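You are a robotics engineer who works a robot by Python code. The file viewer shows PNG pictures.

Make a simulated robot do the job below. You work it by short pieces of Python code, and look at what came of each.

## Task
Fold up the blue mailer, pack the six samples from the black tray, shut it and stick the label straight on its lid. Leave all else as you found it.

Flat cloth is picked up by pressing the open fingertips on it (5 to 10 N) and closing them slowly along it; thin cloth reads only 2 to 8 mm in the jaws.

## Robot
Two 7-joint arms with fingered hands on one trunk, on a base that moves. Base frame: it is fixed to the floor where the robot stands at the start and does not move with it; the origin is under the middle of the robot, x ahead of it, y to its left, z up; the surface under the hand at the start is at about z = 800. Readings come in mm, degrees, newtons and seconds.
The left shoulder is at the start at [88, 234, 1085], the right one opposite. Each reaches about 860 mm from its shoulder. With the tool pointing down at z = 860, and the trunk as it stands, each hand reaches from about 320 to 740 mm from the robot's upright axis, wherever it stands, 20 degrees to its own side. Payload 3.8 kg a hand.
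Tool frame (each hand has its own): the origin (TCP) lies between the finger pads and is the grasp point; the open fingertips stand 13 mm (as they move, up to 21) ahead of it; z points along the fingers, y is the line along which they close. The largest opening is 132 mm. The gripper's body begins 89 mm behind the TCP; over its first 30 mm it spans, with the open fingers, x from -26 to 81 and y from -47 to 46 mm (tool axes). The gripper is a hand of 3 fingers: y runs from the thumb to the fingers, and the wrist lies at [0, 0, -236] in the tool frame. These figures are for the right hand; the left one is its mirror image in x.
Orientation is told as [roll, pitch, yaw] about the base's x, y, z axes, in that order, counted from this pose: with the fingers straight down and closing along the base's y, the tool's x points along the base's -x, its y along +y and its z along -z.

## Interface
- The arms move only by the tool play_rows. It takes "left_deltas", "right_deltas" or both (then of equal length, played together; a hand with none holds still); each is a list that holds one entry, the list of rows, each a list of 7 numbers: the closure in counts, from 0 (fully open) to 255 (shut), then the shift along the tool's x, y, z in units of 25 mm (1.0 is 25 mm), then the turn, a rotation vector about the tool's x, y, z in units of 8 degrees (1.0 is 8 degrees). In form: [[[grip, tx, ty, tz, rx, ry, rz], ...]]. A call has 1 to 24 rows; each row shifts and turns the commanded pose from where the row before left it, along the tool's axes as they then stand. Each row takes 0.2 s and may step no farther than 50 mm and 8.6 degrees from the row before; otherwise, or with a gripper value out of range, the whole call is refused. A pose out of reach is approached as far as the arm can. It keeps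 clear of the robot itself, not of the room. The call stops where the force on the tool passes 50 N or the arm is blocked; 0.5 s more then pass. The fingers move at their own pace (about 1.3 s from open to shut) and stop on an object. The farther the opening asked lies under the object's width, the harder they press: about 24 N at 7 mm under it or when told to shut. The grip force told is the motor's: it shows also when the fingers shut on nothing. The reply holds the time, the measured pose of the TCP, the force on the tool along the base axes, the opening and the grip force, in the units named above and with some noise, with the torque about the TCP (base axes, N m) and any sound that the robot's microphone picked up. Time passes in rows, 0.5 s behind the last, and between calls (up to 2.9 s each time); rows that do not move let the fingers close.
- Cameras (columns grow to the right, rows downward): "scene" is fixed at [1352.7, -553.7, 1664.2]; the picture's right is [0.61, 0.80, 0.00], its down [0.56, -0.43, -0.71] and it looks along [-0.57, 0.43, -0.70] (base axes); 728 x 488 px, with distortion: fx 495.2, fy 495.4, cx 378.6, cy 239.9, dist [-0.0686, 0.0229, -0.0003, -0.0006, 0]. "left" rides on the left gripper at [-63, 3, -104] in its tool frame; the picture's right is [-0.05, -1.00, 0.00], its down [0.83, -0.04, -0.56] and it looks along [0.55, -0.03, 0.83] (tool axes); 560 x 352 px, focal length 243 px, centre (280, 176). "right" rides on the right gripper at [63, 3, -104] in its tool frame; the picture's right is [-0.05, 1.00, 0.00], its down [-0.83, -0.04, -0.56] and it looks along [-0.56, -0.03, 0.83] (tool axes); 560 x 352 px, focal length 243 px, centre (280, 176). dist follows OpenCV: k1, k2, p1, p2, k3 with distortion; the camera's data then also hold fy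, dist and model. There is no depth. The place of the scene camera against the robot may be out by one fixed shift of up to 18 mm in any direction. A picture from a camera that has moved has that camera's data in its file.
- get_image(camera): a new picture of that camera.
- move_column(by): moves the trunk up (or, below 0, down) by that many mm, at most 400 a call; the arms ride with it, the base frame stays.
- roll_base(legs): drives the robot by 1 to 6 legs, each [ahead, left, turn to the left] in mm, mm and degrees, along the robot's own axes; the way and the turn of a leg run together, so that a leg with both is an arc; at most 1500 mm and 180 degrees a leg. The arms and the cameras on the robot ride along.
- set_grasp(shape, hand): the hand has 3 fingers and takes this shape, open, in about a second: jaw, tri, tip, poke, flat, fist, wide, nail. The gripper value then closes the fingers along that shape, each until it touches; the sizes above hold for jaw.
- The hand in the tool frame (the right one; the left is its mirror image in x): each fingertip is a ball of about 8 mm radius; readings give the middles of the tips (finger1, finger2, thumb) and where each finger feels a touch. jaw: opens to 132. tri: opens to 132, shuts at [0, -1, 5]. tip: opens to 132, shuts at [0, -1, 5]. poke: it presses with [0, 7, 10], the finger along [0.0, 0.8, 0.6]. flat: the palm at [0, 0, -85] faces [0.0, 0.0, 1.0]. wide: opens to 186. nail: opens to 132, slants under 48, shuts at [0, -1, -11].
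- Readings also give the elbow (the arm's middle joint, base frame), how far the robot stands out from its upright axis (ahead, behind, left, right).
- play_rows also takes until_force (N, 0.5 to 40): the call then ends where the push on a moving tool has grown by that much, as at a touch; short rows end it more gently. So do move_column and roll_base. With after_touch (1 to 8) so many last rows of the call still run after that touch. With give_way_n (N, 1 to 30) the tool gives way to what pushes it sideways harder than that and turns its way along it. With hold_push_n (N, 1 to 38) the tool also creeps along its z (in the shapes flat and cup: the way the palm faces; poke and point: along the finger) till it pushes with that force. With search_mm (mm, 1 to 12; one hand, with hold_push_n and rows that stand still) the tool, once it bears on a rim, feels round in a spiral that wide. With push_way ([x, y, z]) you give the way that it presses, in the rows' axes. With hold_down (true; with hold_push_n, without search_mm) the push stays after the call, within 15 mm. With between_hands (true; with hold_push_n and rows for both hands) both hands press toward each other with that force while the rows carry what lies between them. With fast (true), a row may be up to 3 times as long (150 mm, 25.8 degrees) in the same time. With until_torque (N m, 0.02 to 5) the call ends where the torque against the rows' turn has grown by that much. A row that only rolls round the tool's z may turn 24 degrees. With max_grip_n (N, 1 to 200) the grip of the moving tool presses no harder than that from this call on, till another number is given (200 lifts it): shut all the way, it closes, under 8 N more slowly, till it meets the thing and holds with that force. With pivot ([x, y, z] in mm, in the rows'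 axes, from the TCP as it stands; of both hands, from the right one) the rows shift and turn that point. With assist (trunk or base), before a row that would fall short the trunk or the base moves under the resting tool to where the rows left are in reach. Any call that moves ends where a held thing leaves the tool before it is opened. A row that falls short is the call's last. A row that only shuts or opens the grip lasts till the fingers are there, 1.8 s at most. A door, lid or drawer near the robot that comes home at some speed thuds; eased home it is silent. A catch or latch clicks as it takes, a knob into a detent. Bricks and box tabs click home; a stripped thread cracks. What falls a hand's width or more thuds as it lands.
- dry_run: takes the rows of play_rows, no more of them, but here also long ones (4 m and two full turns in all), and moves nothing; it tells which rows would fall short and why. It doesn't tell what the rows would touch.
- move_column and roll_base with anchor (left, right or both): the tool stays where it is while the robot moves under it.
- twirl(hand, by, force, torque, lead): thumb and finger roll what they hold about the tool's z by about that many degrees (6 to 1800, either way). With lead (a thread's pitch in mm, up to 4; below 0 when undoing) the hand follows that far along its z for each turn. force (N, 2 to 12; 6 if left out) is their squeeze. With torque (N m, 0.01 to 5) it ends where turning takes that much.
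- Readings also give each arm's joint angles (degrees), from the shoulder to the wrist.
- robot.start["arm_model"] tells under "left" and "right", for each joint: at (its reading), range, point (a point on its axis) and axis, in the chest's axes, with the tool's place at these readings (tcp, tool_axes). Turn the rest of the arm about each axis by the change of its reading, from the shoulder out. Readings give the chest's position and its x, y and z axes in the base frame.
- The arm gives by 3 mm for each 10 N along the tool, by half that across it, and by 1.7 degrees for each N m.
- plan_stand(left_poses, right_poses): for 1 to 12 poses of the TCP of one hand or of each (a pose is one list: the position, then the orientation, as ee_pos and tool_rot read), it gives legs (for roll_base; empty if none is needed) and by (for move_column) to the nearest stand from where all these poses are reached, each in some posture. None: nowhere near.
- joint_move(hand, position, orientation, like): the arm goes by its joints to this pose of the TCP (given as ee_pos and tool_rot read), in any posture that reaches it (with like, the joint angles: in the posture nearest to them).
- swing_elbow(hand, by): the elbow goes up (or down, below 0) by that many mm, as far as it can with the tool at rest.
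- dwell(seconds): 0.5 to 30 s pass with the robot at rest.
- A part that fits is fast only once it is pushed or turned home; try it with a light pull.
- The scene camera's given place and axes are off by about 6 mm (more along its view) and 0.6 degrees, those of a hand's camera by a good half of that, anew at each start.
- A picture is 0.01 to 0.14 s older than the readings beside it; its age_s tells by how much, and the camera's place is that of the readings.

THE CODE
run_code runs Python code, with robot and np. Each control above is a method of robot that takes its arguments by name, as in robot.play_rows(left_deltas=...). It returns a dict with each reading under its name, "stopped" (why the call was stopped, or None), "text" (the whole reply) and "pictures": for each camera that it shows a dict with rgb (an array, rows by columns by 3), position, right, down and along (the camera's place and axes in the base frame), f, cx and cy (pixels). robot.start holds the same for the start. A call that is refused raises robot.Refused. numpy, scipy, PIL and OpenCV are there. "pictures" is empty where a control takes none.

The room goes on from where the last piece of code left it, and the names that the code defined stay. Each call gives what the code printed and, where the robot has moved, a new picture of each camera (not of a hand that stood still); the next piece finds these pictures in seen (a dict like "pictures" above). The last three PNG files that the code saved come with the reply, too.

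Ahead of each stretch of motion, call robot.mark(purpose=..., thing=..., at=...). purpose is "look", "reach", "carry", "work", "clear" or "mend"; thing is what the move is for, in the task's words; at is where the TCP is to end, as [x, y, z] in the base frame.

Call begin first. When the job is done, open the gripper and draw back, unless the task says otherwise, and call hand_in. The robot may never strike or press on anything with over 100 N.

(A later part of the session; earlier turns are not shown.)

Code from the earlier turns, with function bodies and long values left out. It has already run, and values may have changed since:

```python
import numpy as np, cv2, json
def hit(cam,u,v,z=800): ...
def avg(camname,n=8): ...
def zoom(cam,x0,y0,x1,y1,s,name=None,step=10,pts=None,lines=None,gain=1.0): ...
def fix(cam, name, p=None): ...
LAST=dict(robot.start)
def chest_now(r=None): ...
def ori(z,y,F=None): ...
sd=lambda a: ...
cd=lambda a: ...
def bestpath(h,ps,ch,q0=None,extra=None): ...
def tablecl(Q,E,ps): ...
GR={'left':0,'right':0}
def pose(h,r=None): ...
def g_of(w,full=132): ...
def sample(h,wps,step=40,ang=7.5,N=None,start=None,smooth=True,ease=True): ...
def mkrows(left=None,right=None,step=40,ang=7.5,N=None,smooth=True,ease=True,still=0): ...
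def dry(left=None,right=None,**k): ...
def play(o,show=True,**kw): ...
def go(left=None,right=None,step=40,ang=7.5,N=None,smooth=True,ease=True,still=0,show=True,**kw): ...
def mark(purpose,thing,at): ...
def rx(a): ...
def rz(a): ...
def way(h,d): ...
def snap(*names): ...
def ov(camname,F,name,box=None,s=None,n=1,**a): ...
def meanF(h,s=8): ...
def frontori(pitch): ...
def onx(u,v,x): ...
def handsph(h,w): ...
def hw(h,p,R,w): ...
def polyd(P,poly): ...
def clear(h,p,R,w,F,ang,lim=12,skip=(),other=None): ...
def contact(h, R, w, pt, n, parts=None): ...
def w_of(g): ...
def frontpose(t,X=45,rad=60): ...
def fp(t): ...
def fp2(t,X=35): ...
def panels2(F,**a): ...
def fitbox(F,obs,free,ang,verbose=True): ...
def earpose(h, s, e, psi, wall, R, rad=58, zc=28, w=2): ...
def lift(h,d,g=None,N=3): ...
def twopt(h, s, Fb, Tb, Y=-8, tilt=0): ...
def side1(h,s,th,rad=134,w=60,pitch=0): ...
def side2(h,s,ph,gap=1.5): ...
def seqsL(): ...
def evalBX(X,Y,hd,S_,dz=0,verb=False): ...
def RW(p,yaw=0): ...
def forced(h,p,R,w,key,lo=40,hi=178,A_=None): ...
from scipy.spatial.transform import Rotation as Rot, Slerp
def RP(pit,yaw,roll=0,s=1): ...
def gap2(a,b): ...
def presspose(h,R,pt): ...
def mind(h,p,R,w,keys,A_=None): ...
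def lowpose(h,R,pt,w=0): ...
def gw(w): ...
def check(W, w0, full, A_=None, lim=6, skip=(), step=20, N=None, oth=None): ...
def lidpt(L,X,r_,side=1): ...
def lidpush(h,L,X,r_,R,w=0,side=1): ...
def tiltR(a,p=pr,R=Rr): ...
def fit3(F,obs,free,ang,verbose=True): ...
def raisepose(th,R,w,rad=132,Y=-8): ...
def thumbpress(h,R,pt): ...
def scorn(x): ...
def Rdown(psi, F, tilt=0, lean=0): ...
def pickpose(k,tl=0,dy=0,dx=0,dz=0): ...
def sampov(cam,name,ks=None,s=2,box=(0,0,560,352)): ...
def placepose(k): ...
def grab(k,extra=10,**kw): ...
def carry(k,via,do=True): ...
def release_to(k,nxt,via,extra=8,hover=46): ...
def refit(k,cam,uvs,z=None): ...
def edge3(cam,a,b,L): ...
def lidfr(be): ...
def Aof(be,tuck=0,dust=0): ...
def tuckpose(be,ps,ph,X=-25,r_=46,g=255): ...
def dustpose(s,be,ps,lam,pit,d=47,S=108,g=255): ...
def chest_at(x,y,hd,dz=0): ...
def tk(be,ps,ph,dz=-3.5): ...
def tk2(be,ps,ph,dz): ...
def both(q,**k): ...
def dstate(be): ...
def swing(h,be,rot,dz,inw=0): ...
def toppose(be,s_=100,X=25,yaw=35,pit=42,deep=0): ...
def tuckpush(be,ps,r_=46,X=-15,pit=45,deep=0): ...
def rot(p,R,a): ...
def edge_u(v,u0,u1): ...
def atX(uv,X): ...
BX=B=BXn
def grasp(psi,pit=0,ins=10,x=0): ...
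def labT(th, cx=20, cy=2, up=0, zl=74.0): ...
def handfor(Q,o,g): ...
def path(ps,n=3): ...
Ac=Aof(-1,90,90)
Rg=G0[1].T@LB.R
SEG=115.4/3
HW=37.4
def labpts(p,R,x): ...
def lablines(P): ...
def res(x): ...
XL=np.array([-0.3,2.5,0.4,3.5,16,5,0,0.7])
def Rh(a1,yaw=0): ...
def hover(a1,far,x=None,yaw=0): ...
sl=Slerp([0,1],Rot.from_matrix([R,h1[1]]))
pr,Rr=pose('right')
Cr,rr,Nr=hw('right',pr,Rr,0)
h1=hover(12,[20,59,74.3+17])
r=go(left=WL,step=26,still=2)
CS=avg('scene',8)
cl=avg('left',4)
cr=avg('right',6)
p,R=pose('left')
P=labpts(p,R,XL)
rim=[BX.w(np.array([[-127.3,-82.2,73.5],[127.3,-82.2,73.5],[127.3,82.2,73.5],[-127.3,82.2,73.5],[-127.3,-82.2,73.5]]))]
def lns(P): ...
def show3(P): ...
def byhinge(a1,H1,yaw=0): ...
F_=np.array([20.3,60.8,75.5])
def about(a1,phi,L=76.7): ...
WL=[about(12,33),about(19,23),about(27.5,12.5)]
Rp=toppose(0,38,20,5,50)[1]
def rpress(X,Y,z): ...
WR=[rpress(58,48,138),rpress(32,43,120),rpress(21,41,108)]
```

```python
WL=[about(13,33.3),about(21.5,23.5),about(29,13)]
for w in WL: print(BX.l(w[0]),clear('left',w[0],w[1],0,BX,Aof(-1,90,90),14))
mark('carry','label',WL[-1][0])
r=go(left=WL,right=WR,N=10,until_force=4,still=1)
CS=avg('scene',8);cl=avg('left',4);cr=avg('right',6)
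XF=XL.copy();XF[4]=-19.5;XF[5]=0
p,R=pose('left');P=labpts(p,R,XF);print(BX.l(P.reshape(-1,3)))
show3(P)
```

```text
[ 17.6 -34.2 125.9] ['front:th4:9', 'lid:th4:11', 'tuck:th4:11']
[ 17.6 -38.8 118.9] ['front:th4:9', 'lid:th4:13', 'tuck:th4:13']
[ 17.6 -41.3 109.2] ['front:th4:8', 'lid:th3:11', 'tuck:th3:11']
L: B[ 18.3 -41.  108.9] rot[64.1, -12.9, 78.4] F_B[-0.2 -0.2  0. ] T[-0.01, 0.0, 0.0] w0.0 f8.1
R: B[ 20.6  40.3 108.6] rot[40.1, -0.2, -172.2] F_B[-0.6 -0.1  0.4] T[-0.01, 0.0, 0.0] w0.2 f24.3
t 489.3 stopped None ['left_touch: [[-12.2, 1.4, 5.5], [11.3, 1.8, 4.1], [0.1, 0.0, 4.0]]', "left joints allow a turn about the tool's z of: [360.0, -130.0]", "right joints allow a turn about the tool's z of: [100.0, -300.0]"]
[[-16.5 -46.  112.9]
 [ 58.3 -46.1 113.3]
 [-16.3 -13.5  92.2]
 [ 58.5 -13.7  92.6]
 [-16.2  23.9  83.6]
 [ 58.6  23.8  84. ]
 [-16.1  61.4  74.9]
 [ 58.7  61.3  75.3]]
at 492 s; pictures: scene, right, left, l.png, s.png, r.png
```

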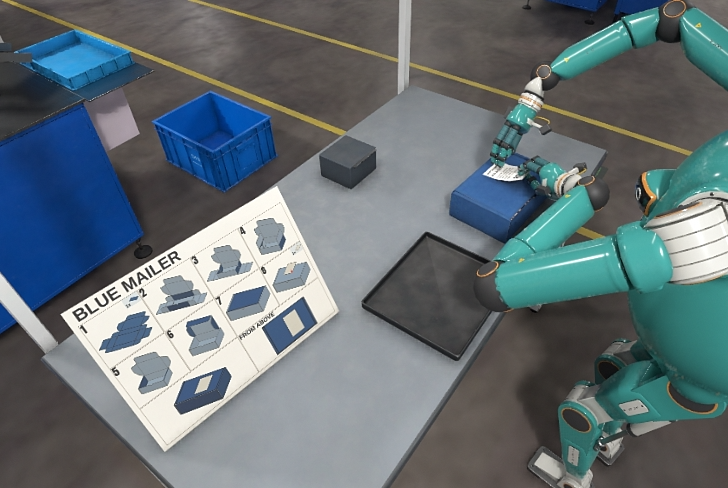

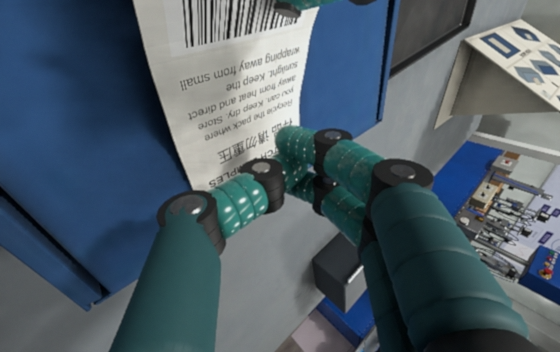

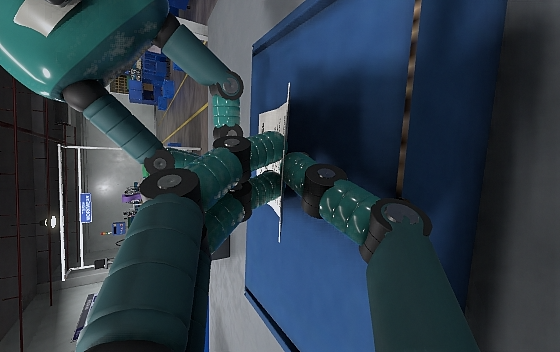

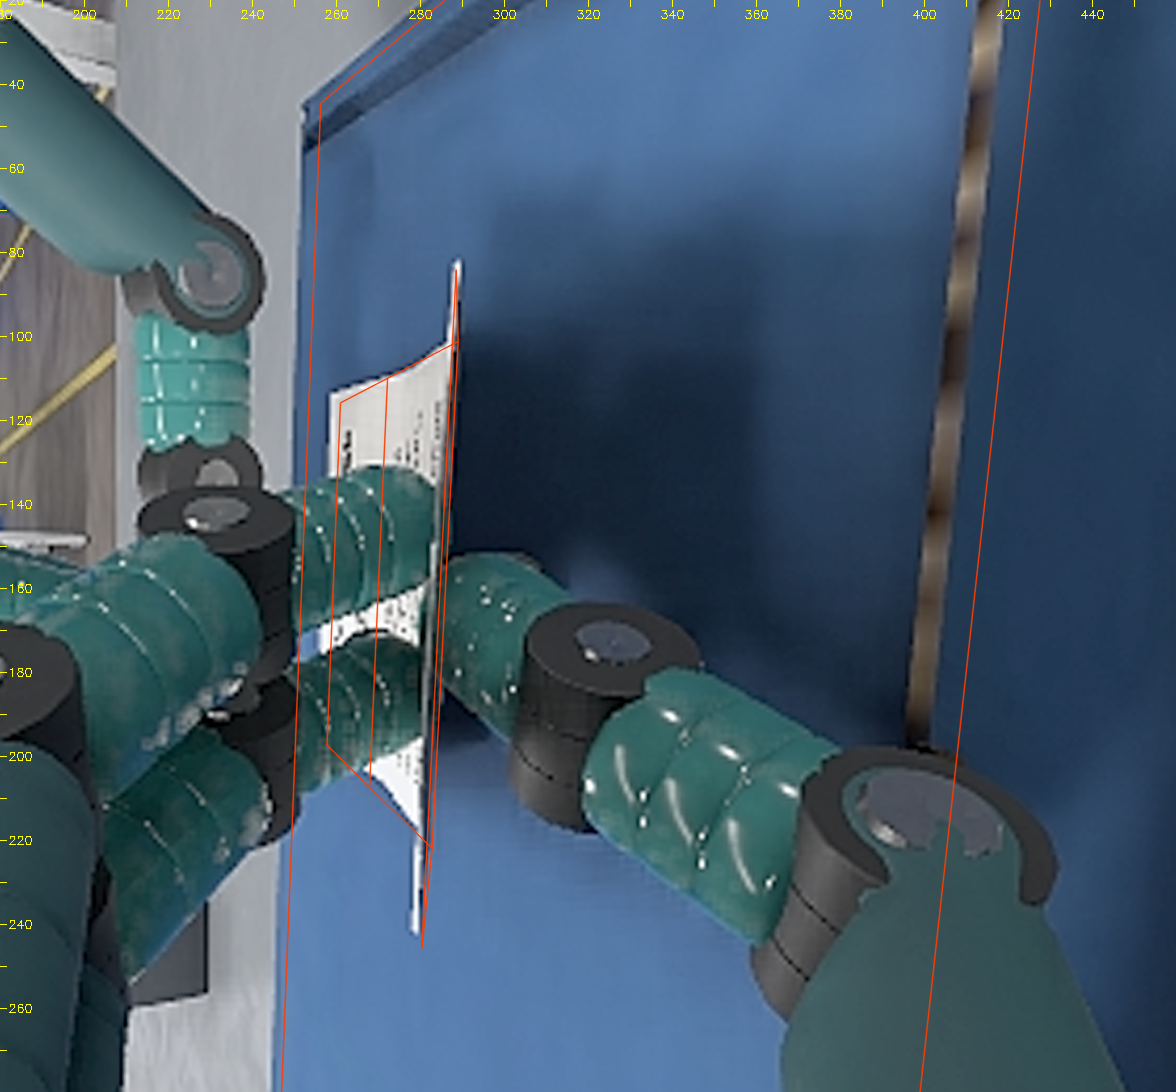

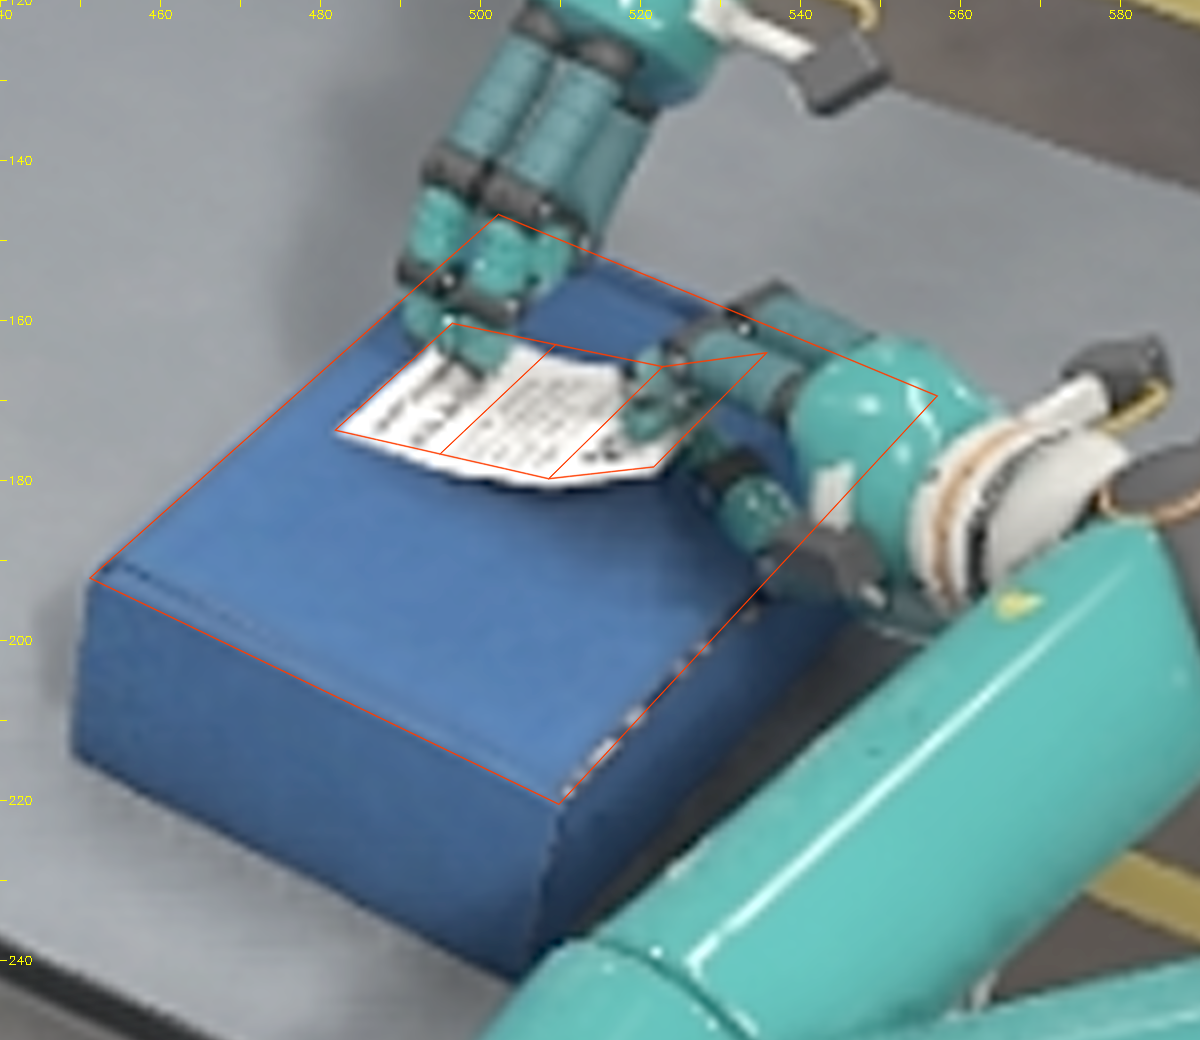

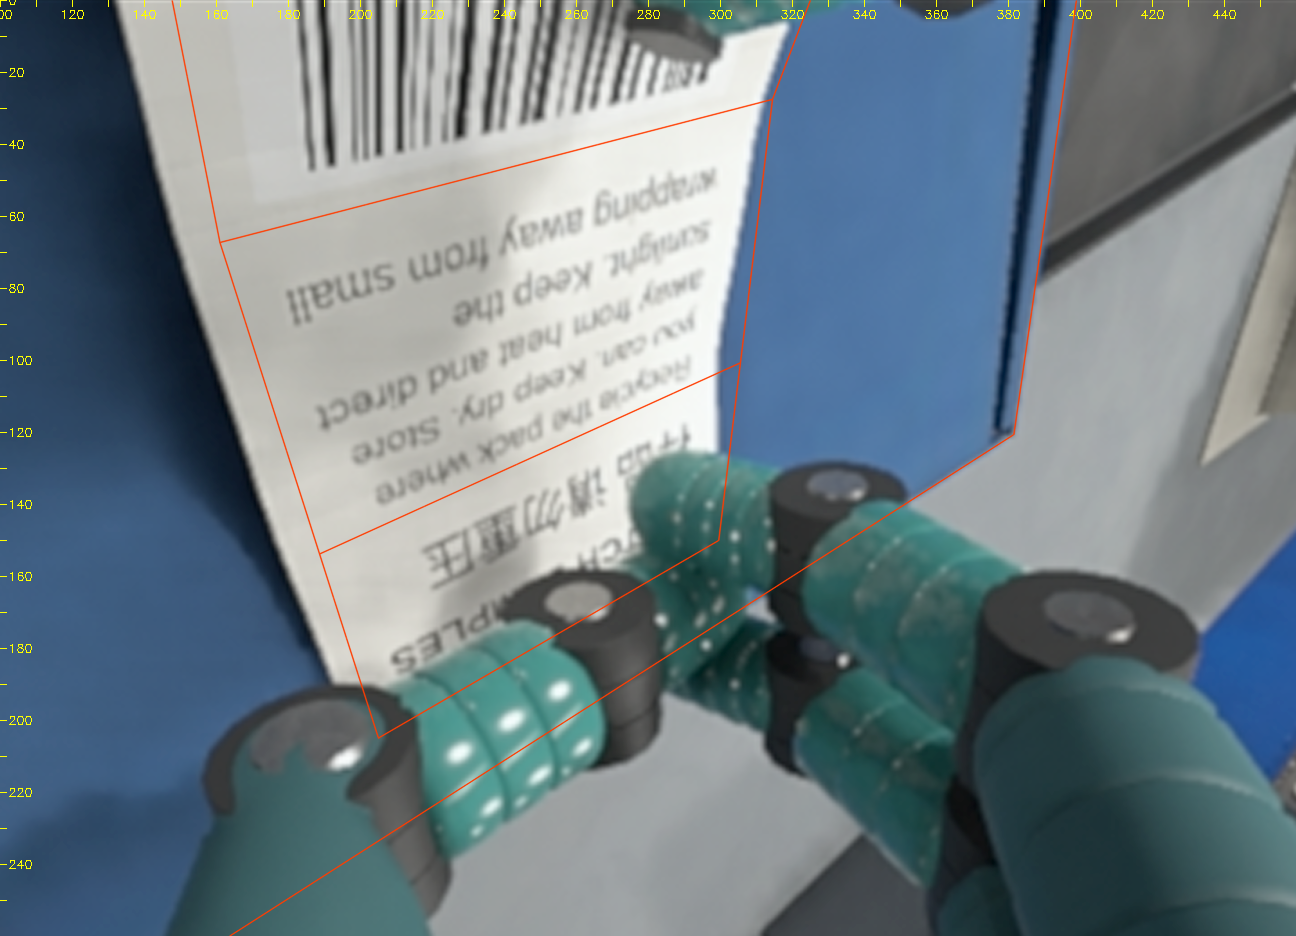

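```python
cr_=fix(cr,'right');cs_=fix(CS,'scene');cl_=fix(cl,'left')
z0=BX.o[2]
for nm,a,b,z in [('barcode ends',(186,47),(296,22.5),96),('line 5 base',(181,81.5),(297,50),86),('line 1 base',(205,136),(292,100),80)]:
    pa,pb=BX.l(hit(cr_,*a,z0+z)),BX.l(hit(cr_,*b,z0+z));d=pa-pb;print(nm,pa,pb,np.degrees(np.arctan2(d[1],d[0])).round(1))
for nm,uv,z in [('right edge far',(192,190),76.5),('right edge h2',(174,153),78.5),('right edge h1',(151,68),91),('left edge h2',(299.5,105),78.5),('left edge h1',(311,29),91)]:
    print(nm,BX.l(hit(cr_,*uv,z0+z)))
print('scene far left',BX.l(hit(cs_,481.7,174,z0+75)),'near left',BX.l(hit(cs_,521.7,179,z0+112)))
print('rear rim',BX.l(hit(cr_,381.5,120,z0+75)),BX.l(hit(cr_,352,138,z0+75)))
```

```text
barcode ends [ 49.3 -18.1  96. ] [ -1.  -17.8  96. ] -0.4
line 5 base [51.6 -6.2 86. ] [-9.9 -4.7 86. ] -1.4
line 1 base [47.5 21.  80. ] [-8.8 21.9 80. ] -0.9
right edge far [62.1 47.3 76.5]
right edge h2 [63.2 23.3 78.5]
right edge h1 [ 61.2 -13.9  91. ]
left edge h2 [-15.8  27.6  78.5]
left edge h1 [-15.2 -13.1  91. ]
scene far left [-17.5  61.   75. ] near left [-17.7 -46.9 112. ]
rear rim [-124.3   80.    75. ] [-78.2  79.2  75. ]
at 492 s; pictures: none, as the robot has not moved
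```

```python
W=[rpress(20,41,94),rpress(20,41,81.5)]
mark('work','label',W[-1][0])
r=go(right=W,N=7,until_force=14,still=3)
print(r['right_fingertips'],r.get('right_touch'),BX.R.T@np.array(r.get('right_mean force',[0,0,0])),BX.R.T@np.array(r.get('left_mean force',[0,0,0])))
CS=avg('scene',6);cl=avg('left',3);cr=avg('right',4)
XF=XL.copy();XF[4]=-6.5;XF[5]=-26
p,R=pose('left');P=labpts(p,R,XF);print(BX.l(P.reshape(-1,3)))
show3(P)
```

```text
L: B[ 18.2 -40.9 108.8] rot[64.1, -12.8, 78.4] F_B[ 0.4  2.4 -1.1] T[-0.02, -0.02, 0.0] w0.0 f8.4
R: B[19.1 41.4 85.3] rot[40.2, -0.1, -172.3] F_B[ 2.6 -2.4 10.4] T[-0.07, 0.11, 0.01] w0.2 f5.0
t 494.5 stopped None ['left_mean force: [-1.81, -0.76, -0.71]', 'left_touch: [[-12.6, 1.3, 4.6], [12.1, 1.4, 5.1], [0.2, -0.7, 3.7]]', 'right_mean force: [1.85, 2.05, 10.28]', 'right_touch: [-, [-12.3, 1.9, 8.7], -]', "right joints allow a turn about the tool's z of: [110.0, -300.0]"]
[[13.1, 2.0, 5.1], [-11.7, 2.2, 4.4], [0.4, 0.2, 1.2]] [None, [-12.3, 1.9, 8.7], None] [ 1.6 -2.3 10.3] [-0.3  1.9 -0.7]
[[-16.6 -46.  112.9]
 [ 58.2 -46.1 113.1]
 [-16.5 -13.5  92.2]
 [ 58.3 -13.6  92.5]
 [-16.3  21.1  75.4]
 [ 58.5  20.9  75.6]
 [-16.3  59.5  75.4]
 [ 58.5  59.4  75.7]]
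at 497 s; pictures: scene, right, l.png, s.png, r.png
```

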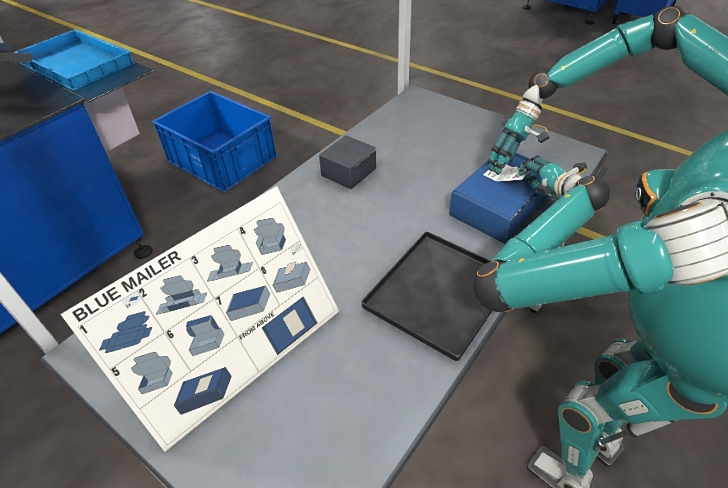

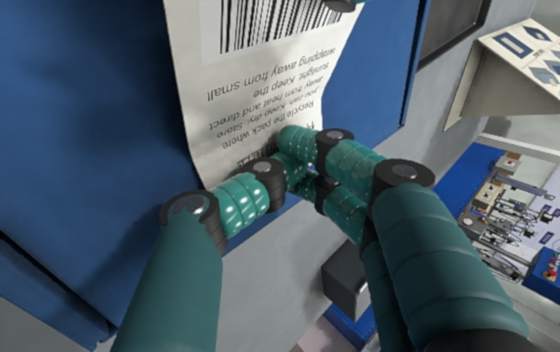

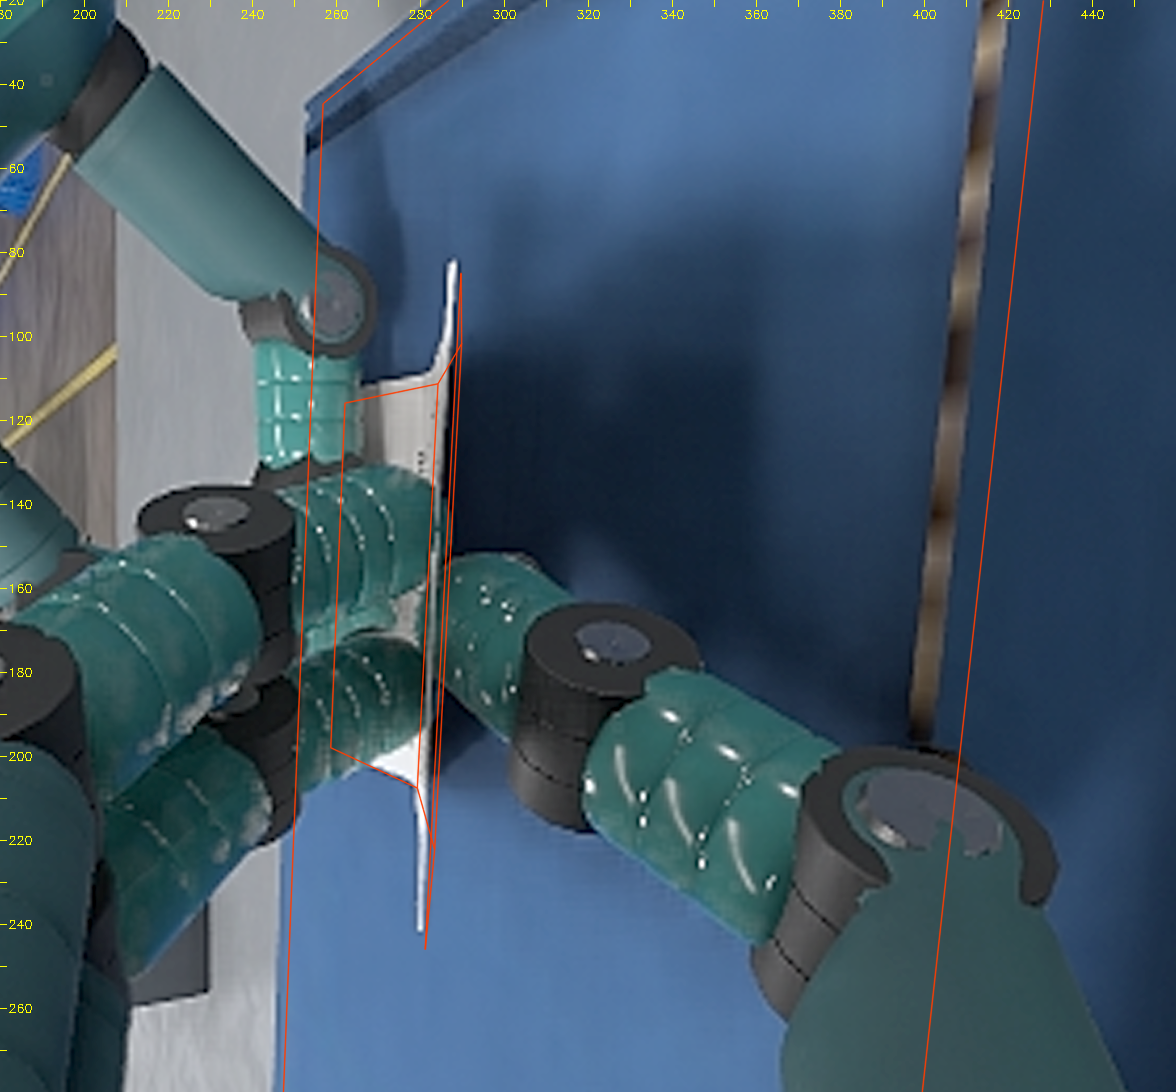

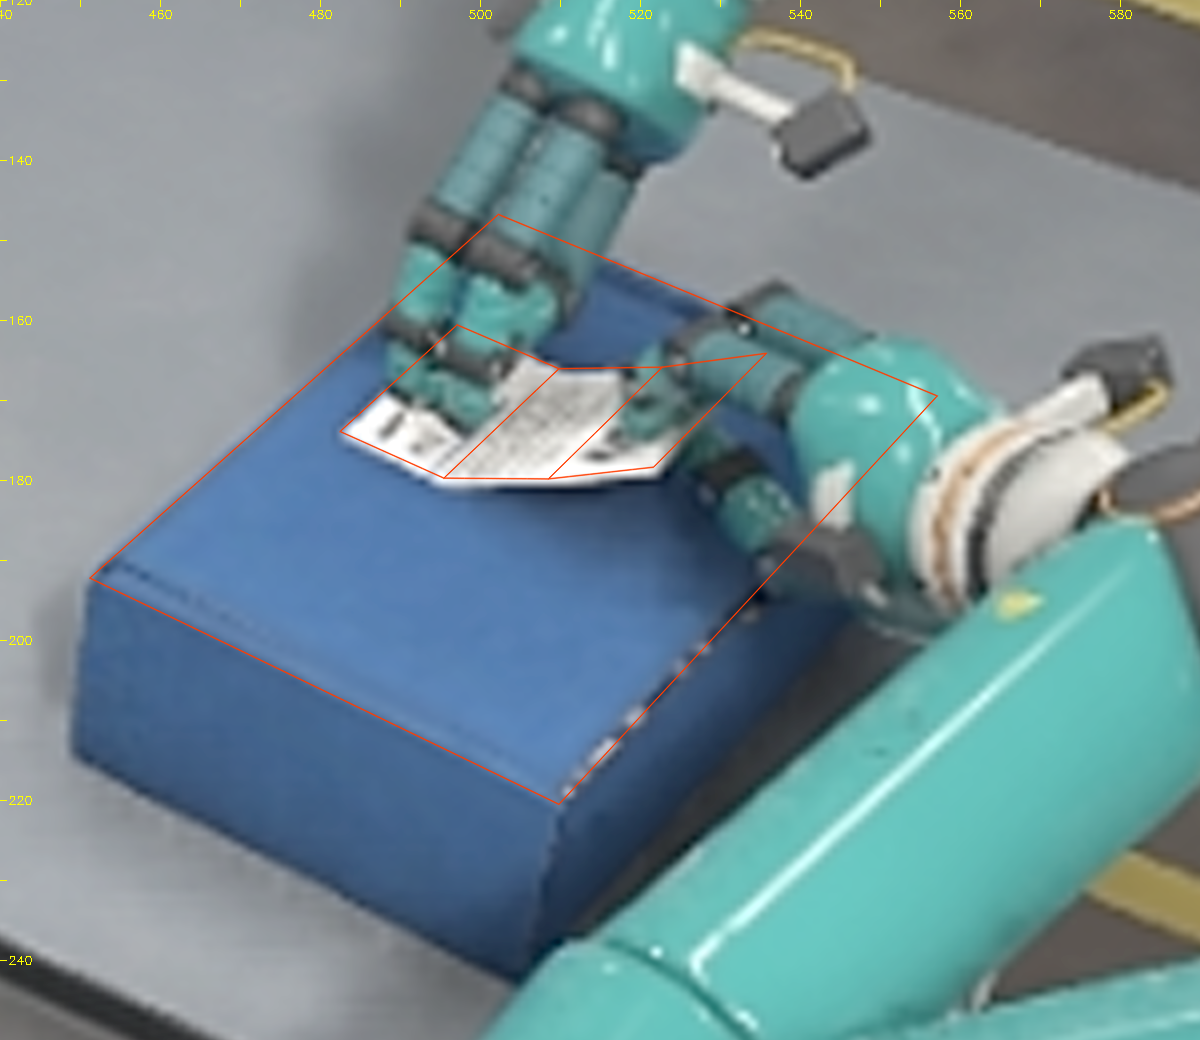

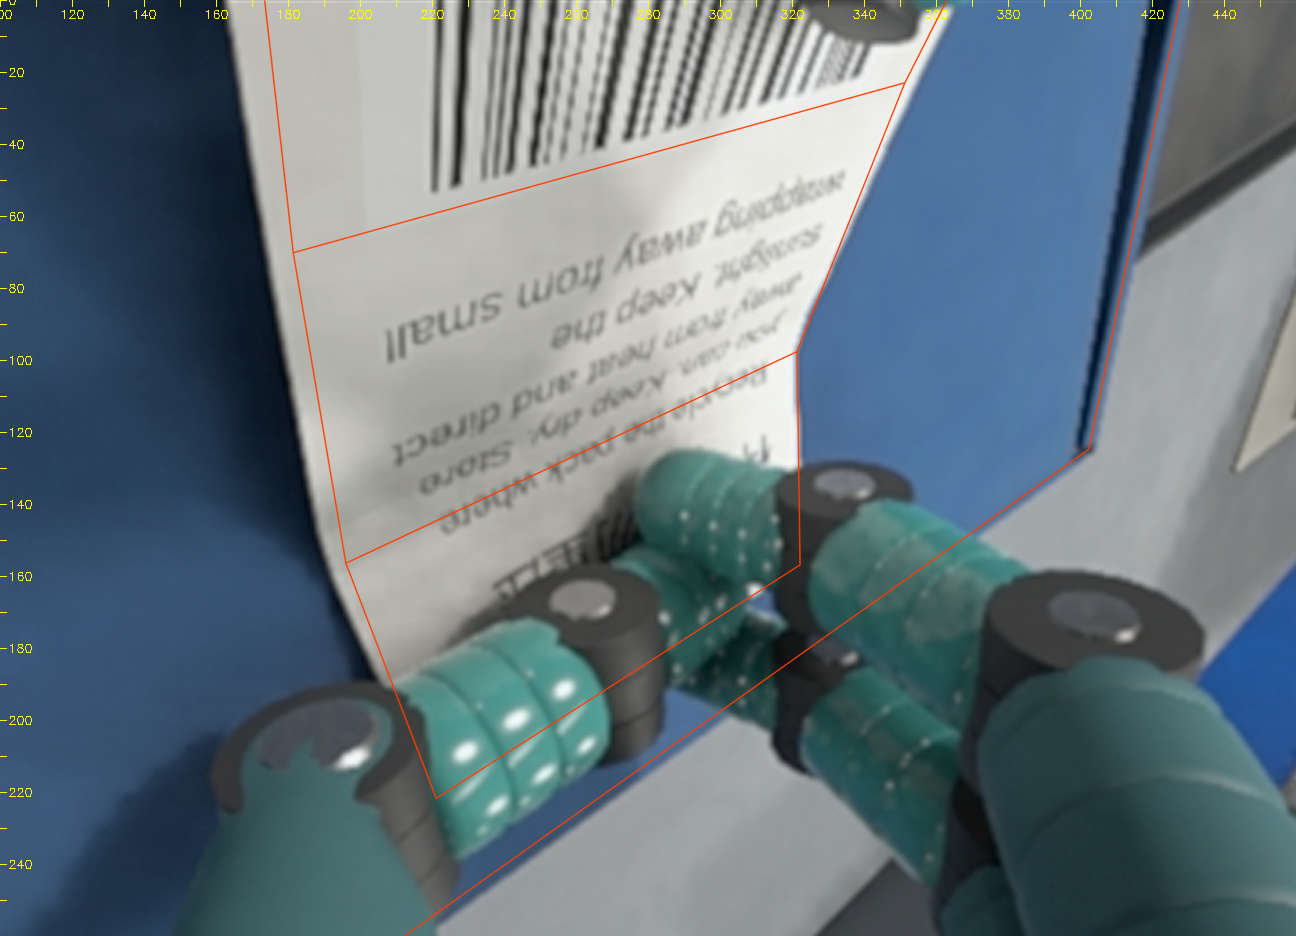

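```python
p,R=pose('right')
W=[(p+[0,0,12],R,255),(p+BX.v([2,-8,24]),R,255)]
mark('work','label',W[-1][0])
r=go(right=W,N=4,still=3)
print(BX.R.T@np.array(r.get('right_mean force',[0,0,0])),BX.R.T@np.array(r.get('left_mean force',[0,0,0])))
CS=avg('scene',6);cl=avg('left',3);cr=avg('right',4)
p,R=pose('left');P=labpts(p,R,XF)
show3(P)
```

```text
L: B[ 19.  -42.7 108.4] rot[64.1, -12.9, 78.4] F_B[ 1.8  0.2 -0.7] T[0.03, 0.02, 0.02] w0.0 f8.3
R: B[ 21.8  33.4 105.1] rot[40.0, 0.0, -172.1] F_B[-0.  -0.1  0.1] T[-0.02, -0.01, 0.02] w0.2 f17.9
t 499.3 stopped None ['left_mean force: [-0.54, 0.02, -0.42]', 'left_touch: [[-11.7, 0.5, 5.5], [11.6, 1.4, 4.2], [0.1, 0.6, 4.2]]', 'right_mean force: [0.36, 0.1, -0.07]', "right joints allow a turn about the tool's z of: [100.0, -300.0]"]
[ 0.  -0.4 -0.1] [ 0.1  0.5 -0.4]
at 502 s; pictures: scene, right, l.png, s.png, r.png
```

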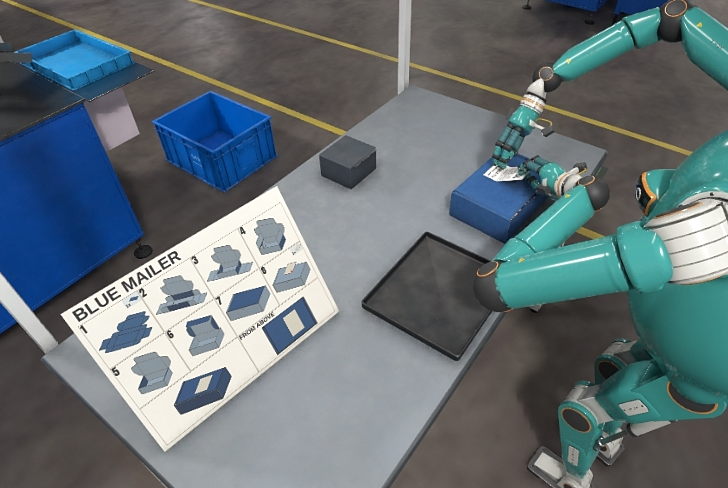

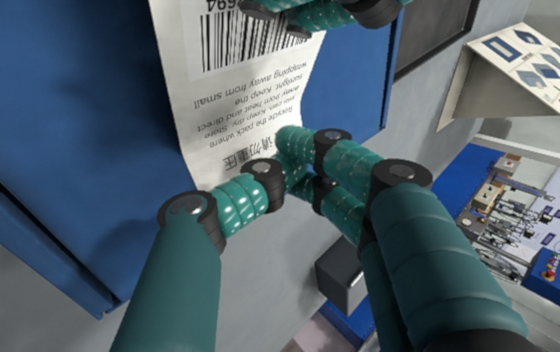

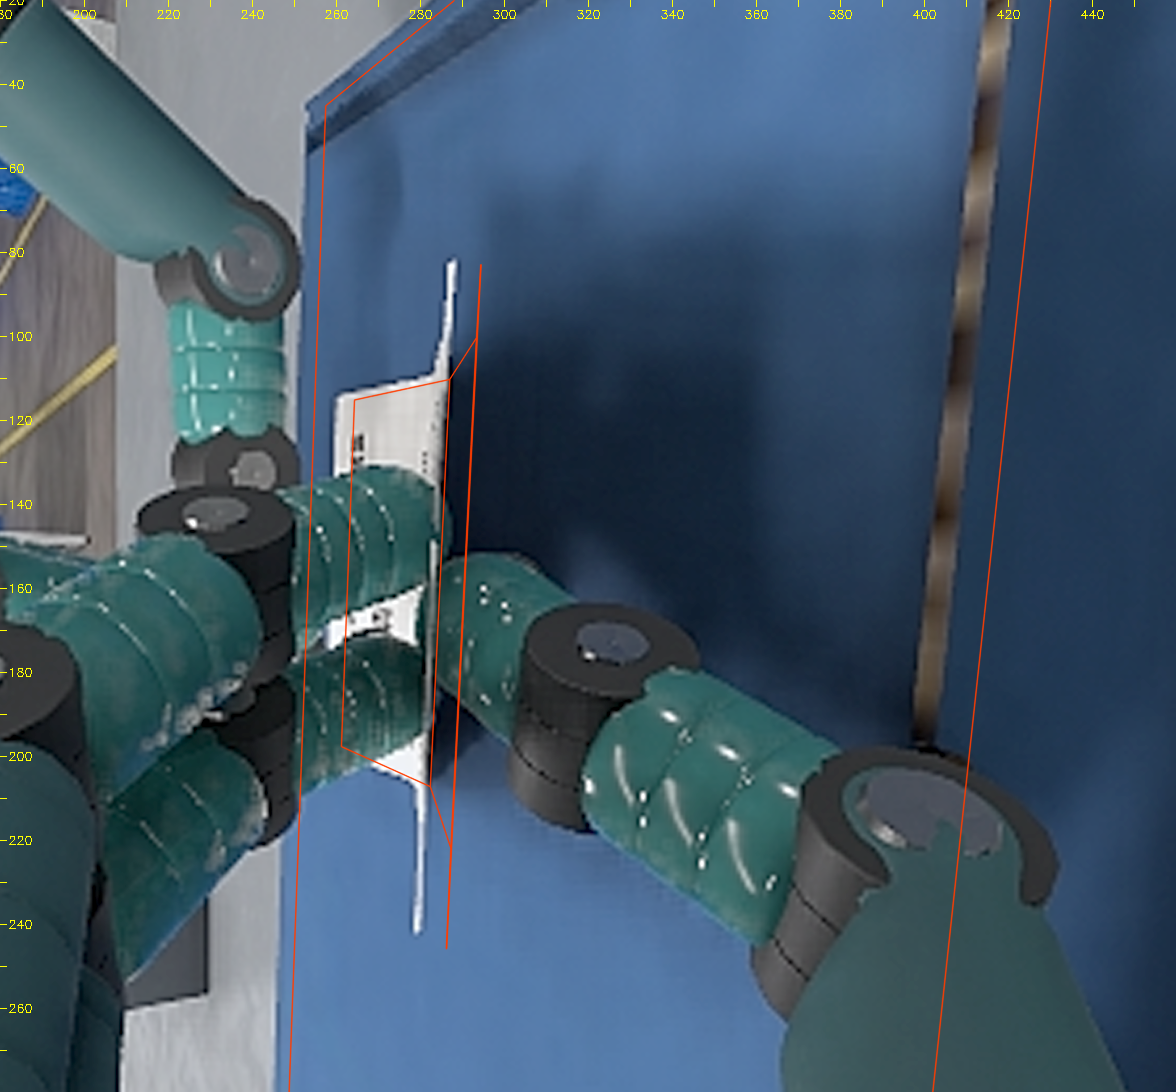

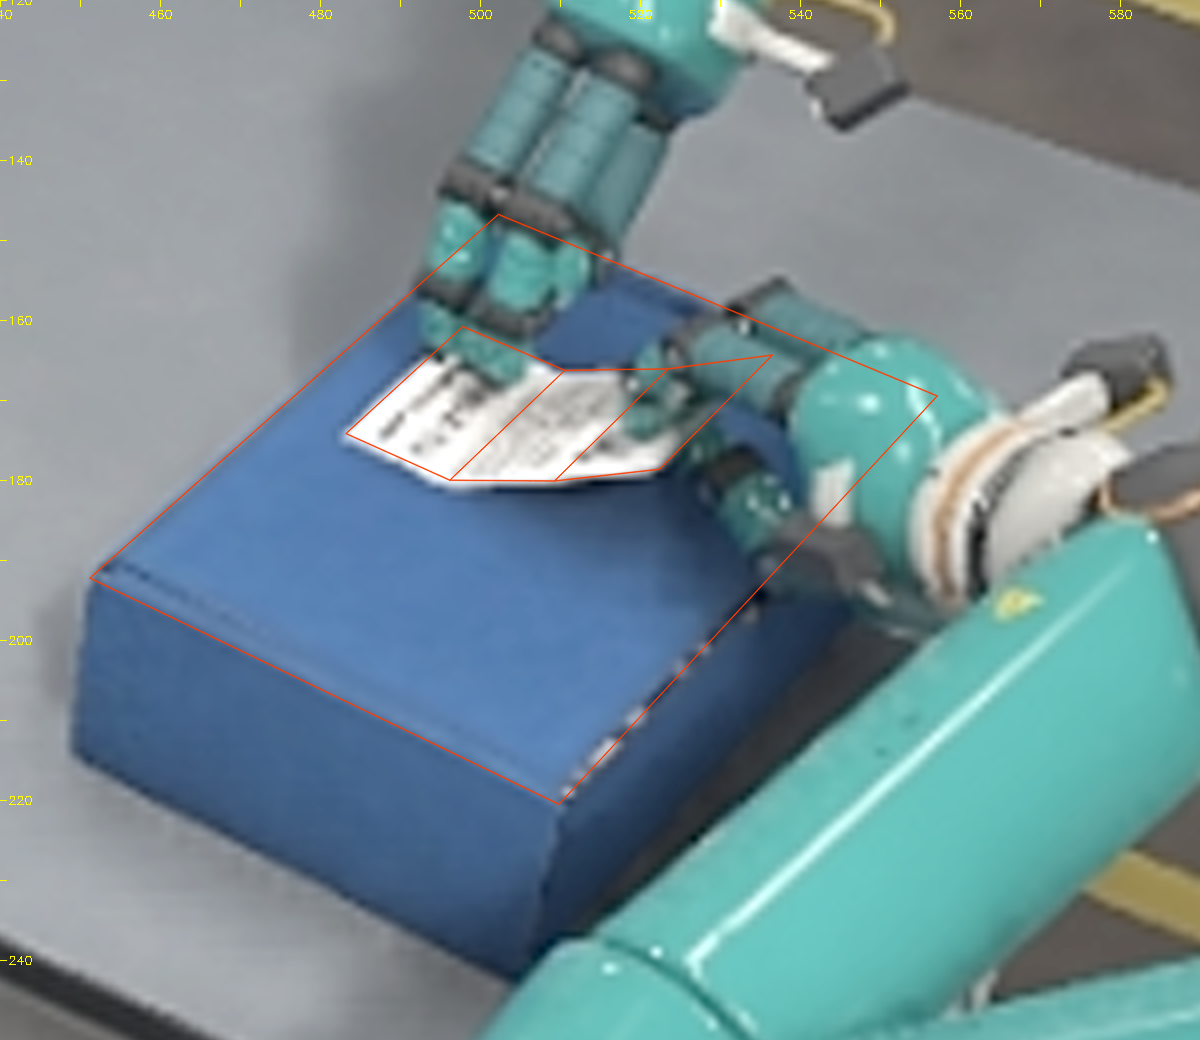

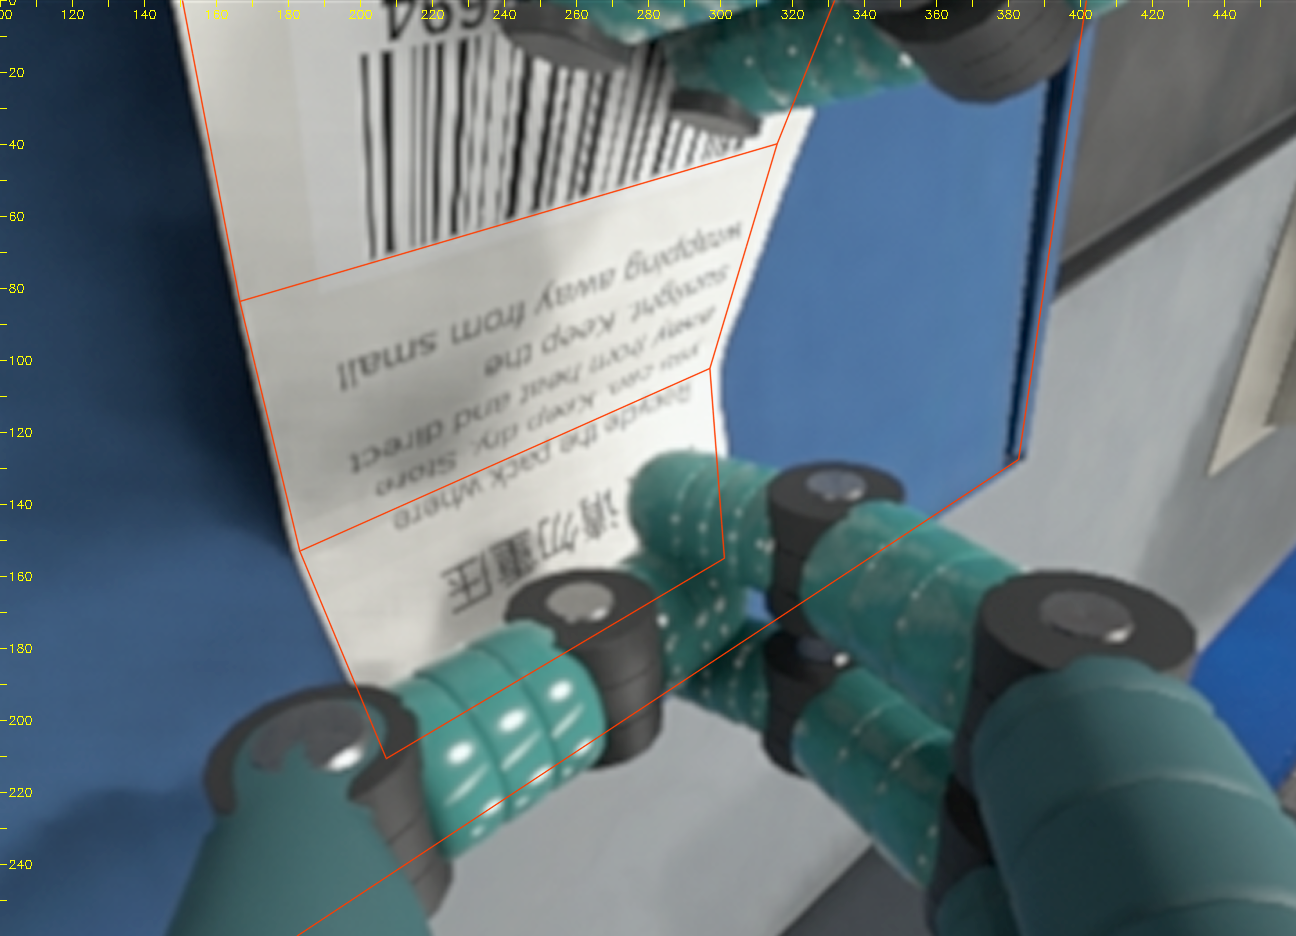

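```python
pl,Rl=pose('left');g9=g_of(9)
Rl2=BX.R@rz(-8)@BX.R.T@Rl
WL=[(pl+BX.v([-3,-20,2]),Rl,g9),(pl+BX.v([-14,-42,10]),Rl,g9),(pl+BX.v([-75,-52,50]),Rl2,g_of(30))]
WR=[rpress(21,28,108),rpress(21,14,108),rpress(21,3,102)]
GR['left']=g9
check({'left':WL,'right':WR},{'left':9,'right':0},{'left':132,'right':132},Aof(-1,90,90),lim=8,N=9)
dry(left=WL,right=WR,N=9)
print(LAST['left_joint angles'],BX.l(LAST['left_elbow']))
print(bestpath('left',[(pl,Rl)]+[w[:2] for w in WL],chest_now(),extra=tablecl))
```

```text
0 [([18.0, -50.0, 109.0], 9), ([21.0, 32.0, 106.0], 0)] [('l', ['front:th3:7'])] 
1 [([16.0, -64.0, 111.0], 9), ([21.0, 28.0, 108.0], 0)] [] 
2 [([10.0, -79.0, 115.0], 9), ([21.0, 24.0, 108.0], 0)] [] 
3 [([2.0, -86.0, 121.0], 11), ([21.0, 20.0, 108.0], 0)] [] 
4 [([-8.0, -89.0, 127.0], 15), ([21.0, 16.0, 108.0], 0)] [] 
5 [([-20.0, -92.0, 135.0], 19), ([21.0, 12.0, 108.0], 0)] [] 
6 [([-33.0, -94.0, 144.0], 24), ([21.0, 8.0, 106.0], 0)] [] 
7 [([-49.0, -95.0, 154.0], 28), ([21.0, 5.0, 103.0], 0)] [] 
8 [([-56.0, -95.0, 158.0], 30), ([21.0, 3.0, 102.0], 0)] [] 
9 rows: left hand would fall short: row 8, 9 (row 8: joint 4 at its end (1 is at the shoulder); short by 16.0 mm and 1.0 degrees; the last pose is in reach with the trunk moved by -300.0 mm; with assist the robot looks for a place from which the rows are in reach)
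left fingertips at the last pose, as now bent (base frame): [[853.0, 272.0, 968.0], [846.0, 250.0, 963.0], [857.0, 262.0, 954.0]]
right fingertips at the last pose, as now bent (base frame): [[759.0, 313.0, 900.0], [735.0, 309.0, 900.0], [747.0, 314.0, 903.0]]
[55.5, 31.7, -65.7, 127.7, -8.6, -80.7, 82.9] [-379.8 -184.7  151.7]
(np.float64(-3.3827224719076696), [array([ 28.,  11., -42., 127., -15., -73.,  45.]), array([ 31.,  16., -48., 130., -16., -77.,  53.]), array([ 27.,  14., -48., 135., -18., -79.,  49.]), array([ 12.,   1., -24., 147.,   4., -80.,  11.])], [array([1144.2,   53.9,  849.9]), array([1129.5,   29.2,  858.7]), array([1153.4,   35.7,  849.8]), array([1232.4,   98.5,  832.9])])
at 504 s; pictures: scene
```

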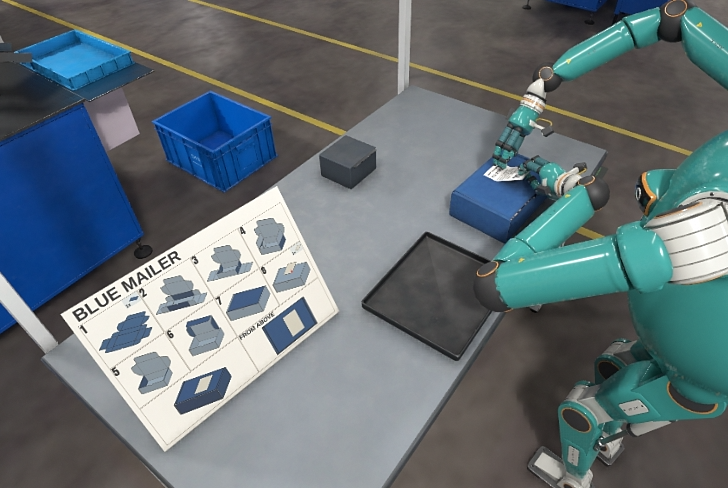

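```python
Rl3=ori([sd(42)*cd(10),cd(42)*cd(10),-sd(10)],[0,0,1],BX)
WL=[(pl+BX.v([-3,-20,2]),Rl,g9),(pl+BX.v([-14,-42,10]),Rl,g9),(BX.w([-75,-112,135]),Rl3,g_of(30))]
check({'left':WL,'right':WR},{'left':9,'right':0},{'left':132,'right':132},Aof(-1,90,90),lim=14,N=10)
r=dry(left=WL,right=WR,N=10)
print(bestpath('left',[(pl,Rl)]+[w[:2] for w in WL],chest_now(),extra=tablecl))
```

```text
0 [([18.0, -50.0, 109.0], 9), ([22.0, 32.0, 106.0], 0)] [('l', ['front:th3:7', 'lid:th2:8', 'tuck:th2:9'])] 
1 [([16.0, -64.0, 111.0], 9), ([21.0, 29.0, 108.0], 0)] [('l', ['front:th2:9', 'lid:th2:13', 'tuck:th2:13'])] 
2 [([10.0, -78.0, 115.0], 9), ([21.0, 25.0, 108.0], 0)] [] 
3 [([2.0, -87.0, 120.0], 10), ([21.0, 22.0, 108.0], 0)] [] 
4 [([-8.0, -94.0, 123.0], 14), ([21.0, 18.0, 108.0], 0)] [] 
5 [([-19.0, -101.0, 127.0], 17), ([21.0, 14.0, 108.0], 0)] [] 
6 [([-33.0, -106.0, 130.0], 21), ([21.0, 11.0, 107.0], 0)] [] 
7 [([-49.0, -110.0, 132.0], 25), ([21.0, 8.0, 106.0], 0)] [] 
8 [([-66.0, -112.0, 134.0], 28), ([21.0, 4.0, 103.0], 0)] [('r', ['lid:th0:12'])] 
9 [([-75.0, -112.0, 135.0], 30), ([21.0, 3.0, 102.0], 0)] [('r', ['lid:th0:11'])] 
10 rows: every row is in reach
left fingertips at the last pose, as now bent (base frame): [[879.0, 258.0, 944.0], [867.0, 237.0, 944.0], [876.0, 246.0, 932.0]]
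right fingertips at the last pose, as now bent (base frame): [[759.0, 312.0, 901.0], [735.0, 309.0, 901.0], [747.0, 313.0, 903.0]]
(np.float64(0.448787930122261), [array([ 28.,  11., -42., 127., -15., -73.,  45.]), array([ 31.,  16., -48., 130., -16., -77.,  53.]), array([ 18.,   5., -42., 134., -19., -74.,  35.]), array([ -4.,  15., -24., 144.,  15., -41.,  -7.])], [array([1144.2,   53.9,  849.9]), array([1129.5,   29.2,  858.7]), array([1203.2,   85.3,  835.2]), array([1331.5,   27. ,  849.4])])
at 506 s; pictures: scene
```

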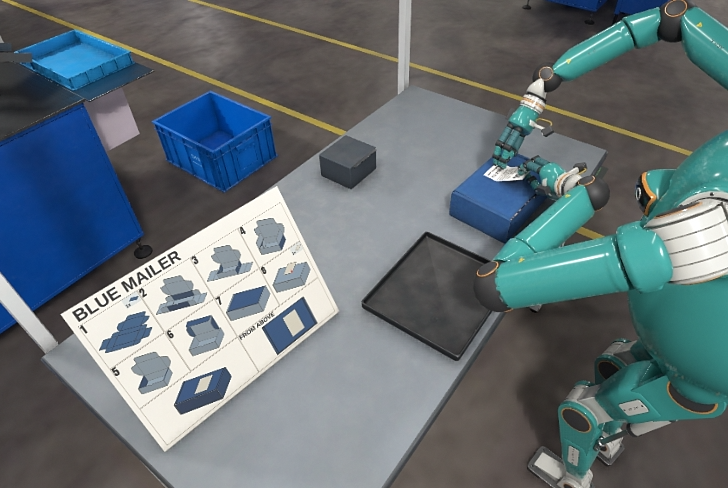

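```python
WL=[(pl+BX.v([-3,-20,2]),Rl,g9),(pl+BX.v([-12,-42,9]),Rl,g9),(BX.w([-52,-98,132]),Rl3,g_of(30))]
print(bestpath('left',[(pl,Rl)]+[w[:2] for w in WL],chest_now(),extra=tablecl)[:2])
o=mkrows(left=WL,right=WR,N=10)
o['left']=[[g9,0,0,0,0,0,0]]*2+o['left'];o['right']=[[255,0,0,0,0,0,0]]*2+o['right']
mark('clear','label',WL[-1][0])
r=play(o)
CS=avg('scene',6);cl=avg('left',3);cr=avg('right',4)
PF=np.array([[BX.w([22-HW,59.5-SEG*k,75.5-1.0*k]),BX.w([22+HW,59.5-SEG*k,75.5-1.0*k])] for k in (3,2,1,0)])
show3(PF)
```

```text
(np.float64(4.192726429899352), [array([ 28.,  11., -42., 127., -15., -73.,  45.]), array([ 31.,  16., -48., 130., -16., -77.,  53.]), array([ 18.,   4., -42., 134., -20., -74.,  35.]), array([ -2.,   7., -24., 140.,  15., -43., -13.])])
L: B[-53.8 -97.7 134.4] rot[79.6, -0.2, 60.7] F_B[ 0.   0.  -0.5] T[-0.01, -0.01, 0.0] w30.8 f0.0
R: B[ 20.7   3.2 102.5] rot[40.0, 0.0, -172.1] F_B[-0.3 -0.3  0.3] T[0.02, 0.04, 0.02] w0.2 f24.2
t 509.5 stopped None ['left_touch: [-, -, [0.3, -18.3, 6.3]]', "left joints allow a turn about the tool's z of: [320.0, -200.0]", "right joints allow a turn about the tool's z of: [110.0, -300.0]"]
at 512 s; pictures: scene, right, left, l.png, s.png, r.png
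```

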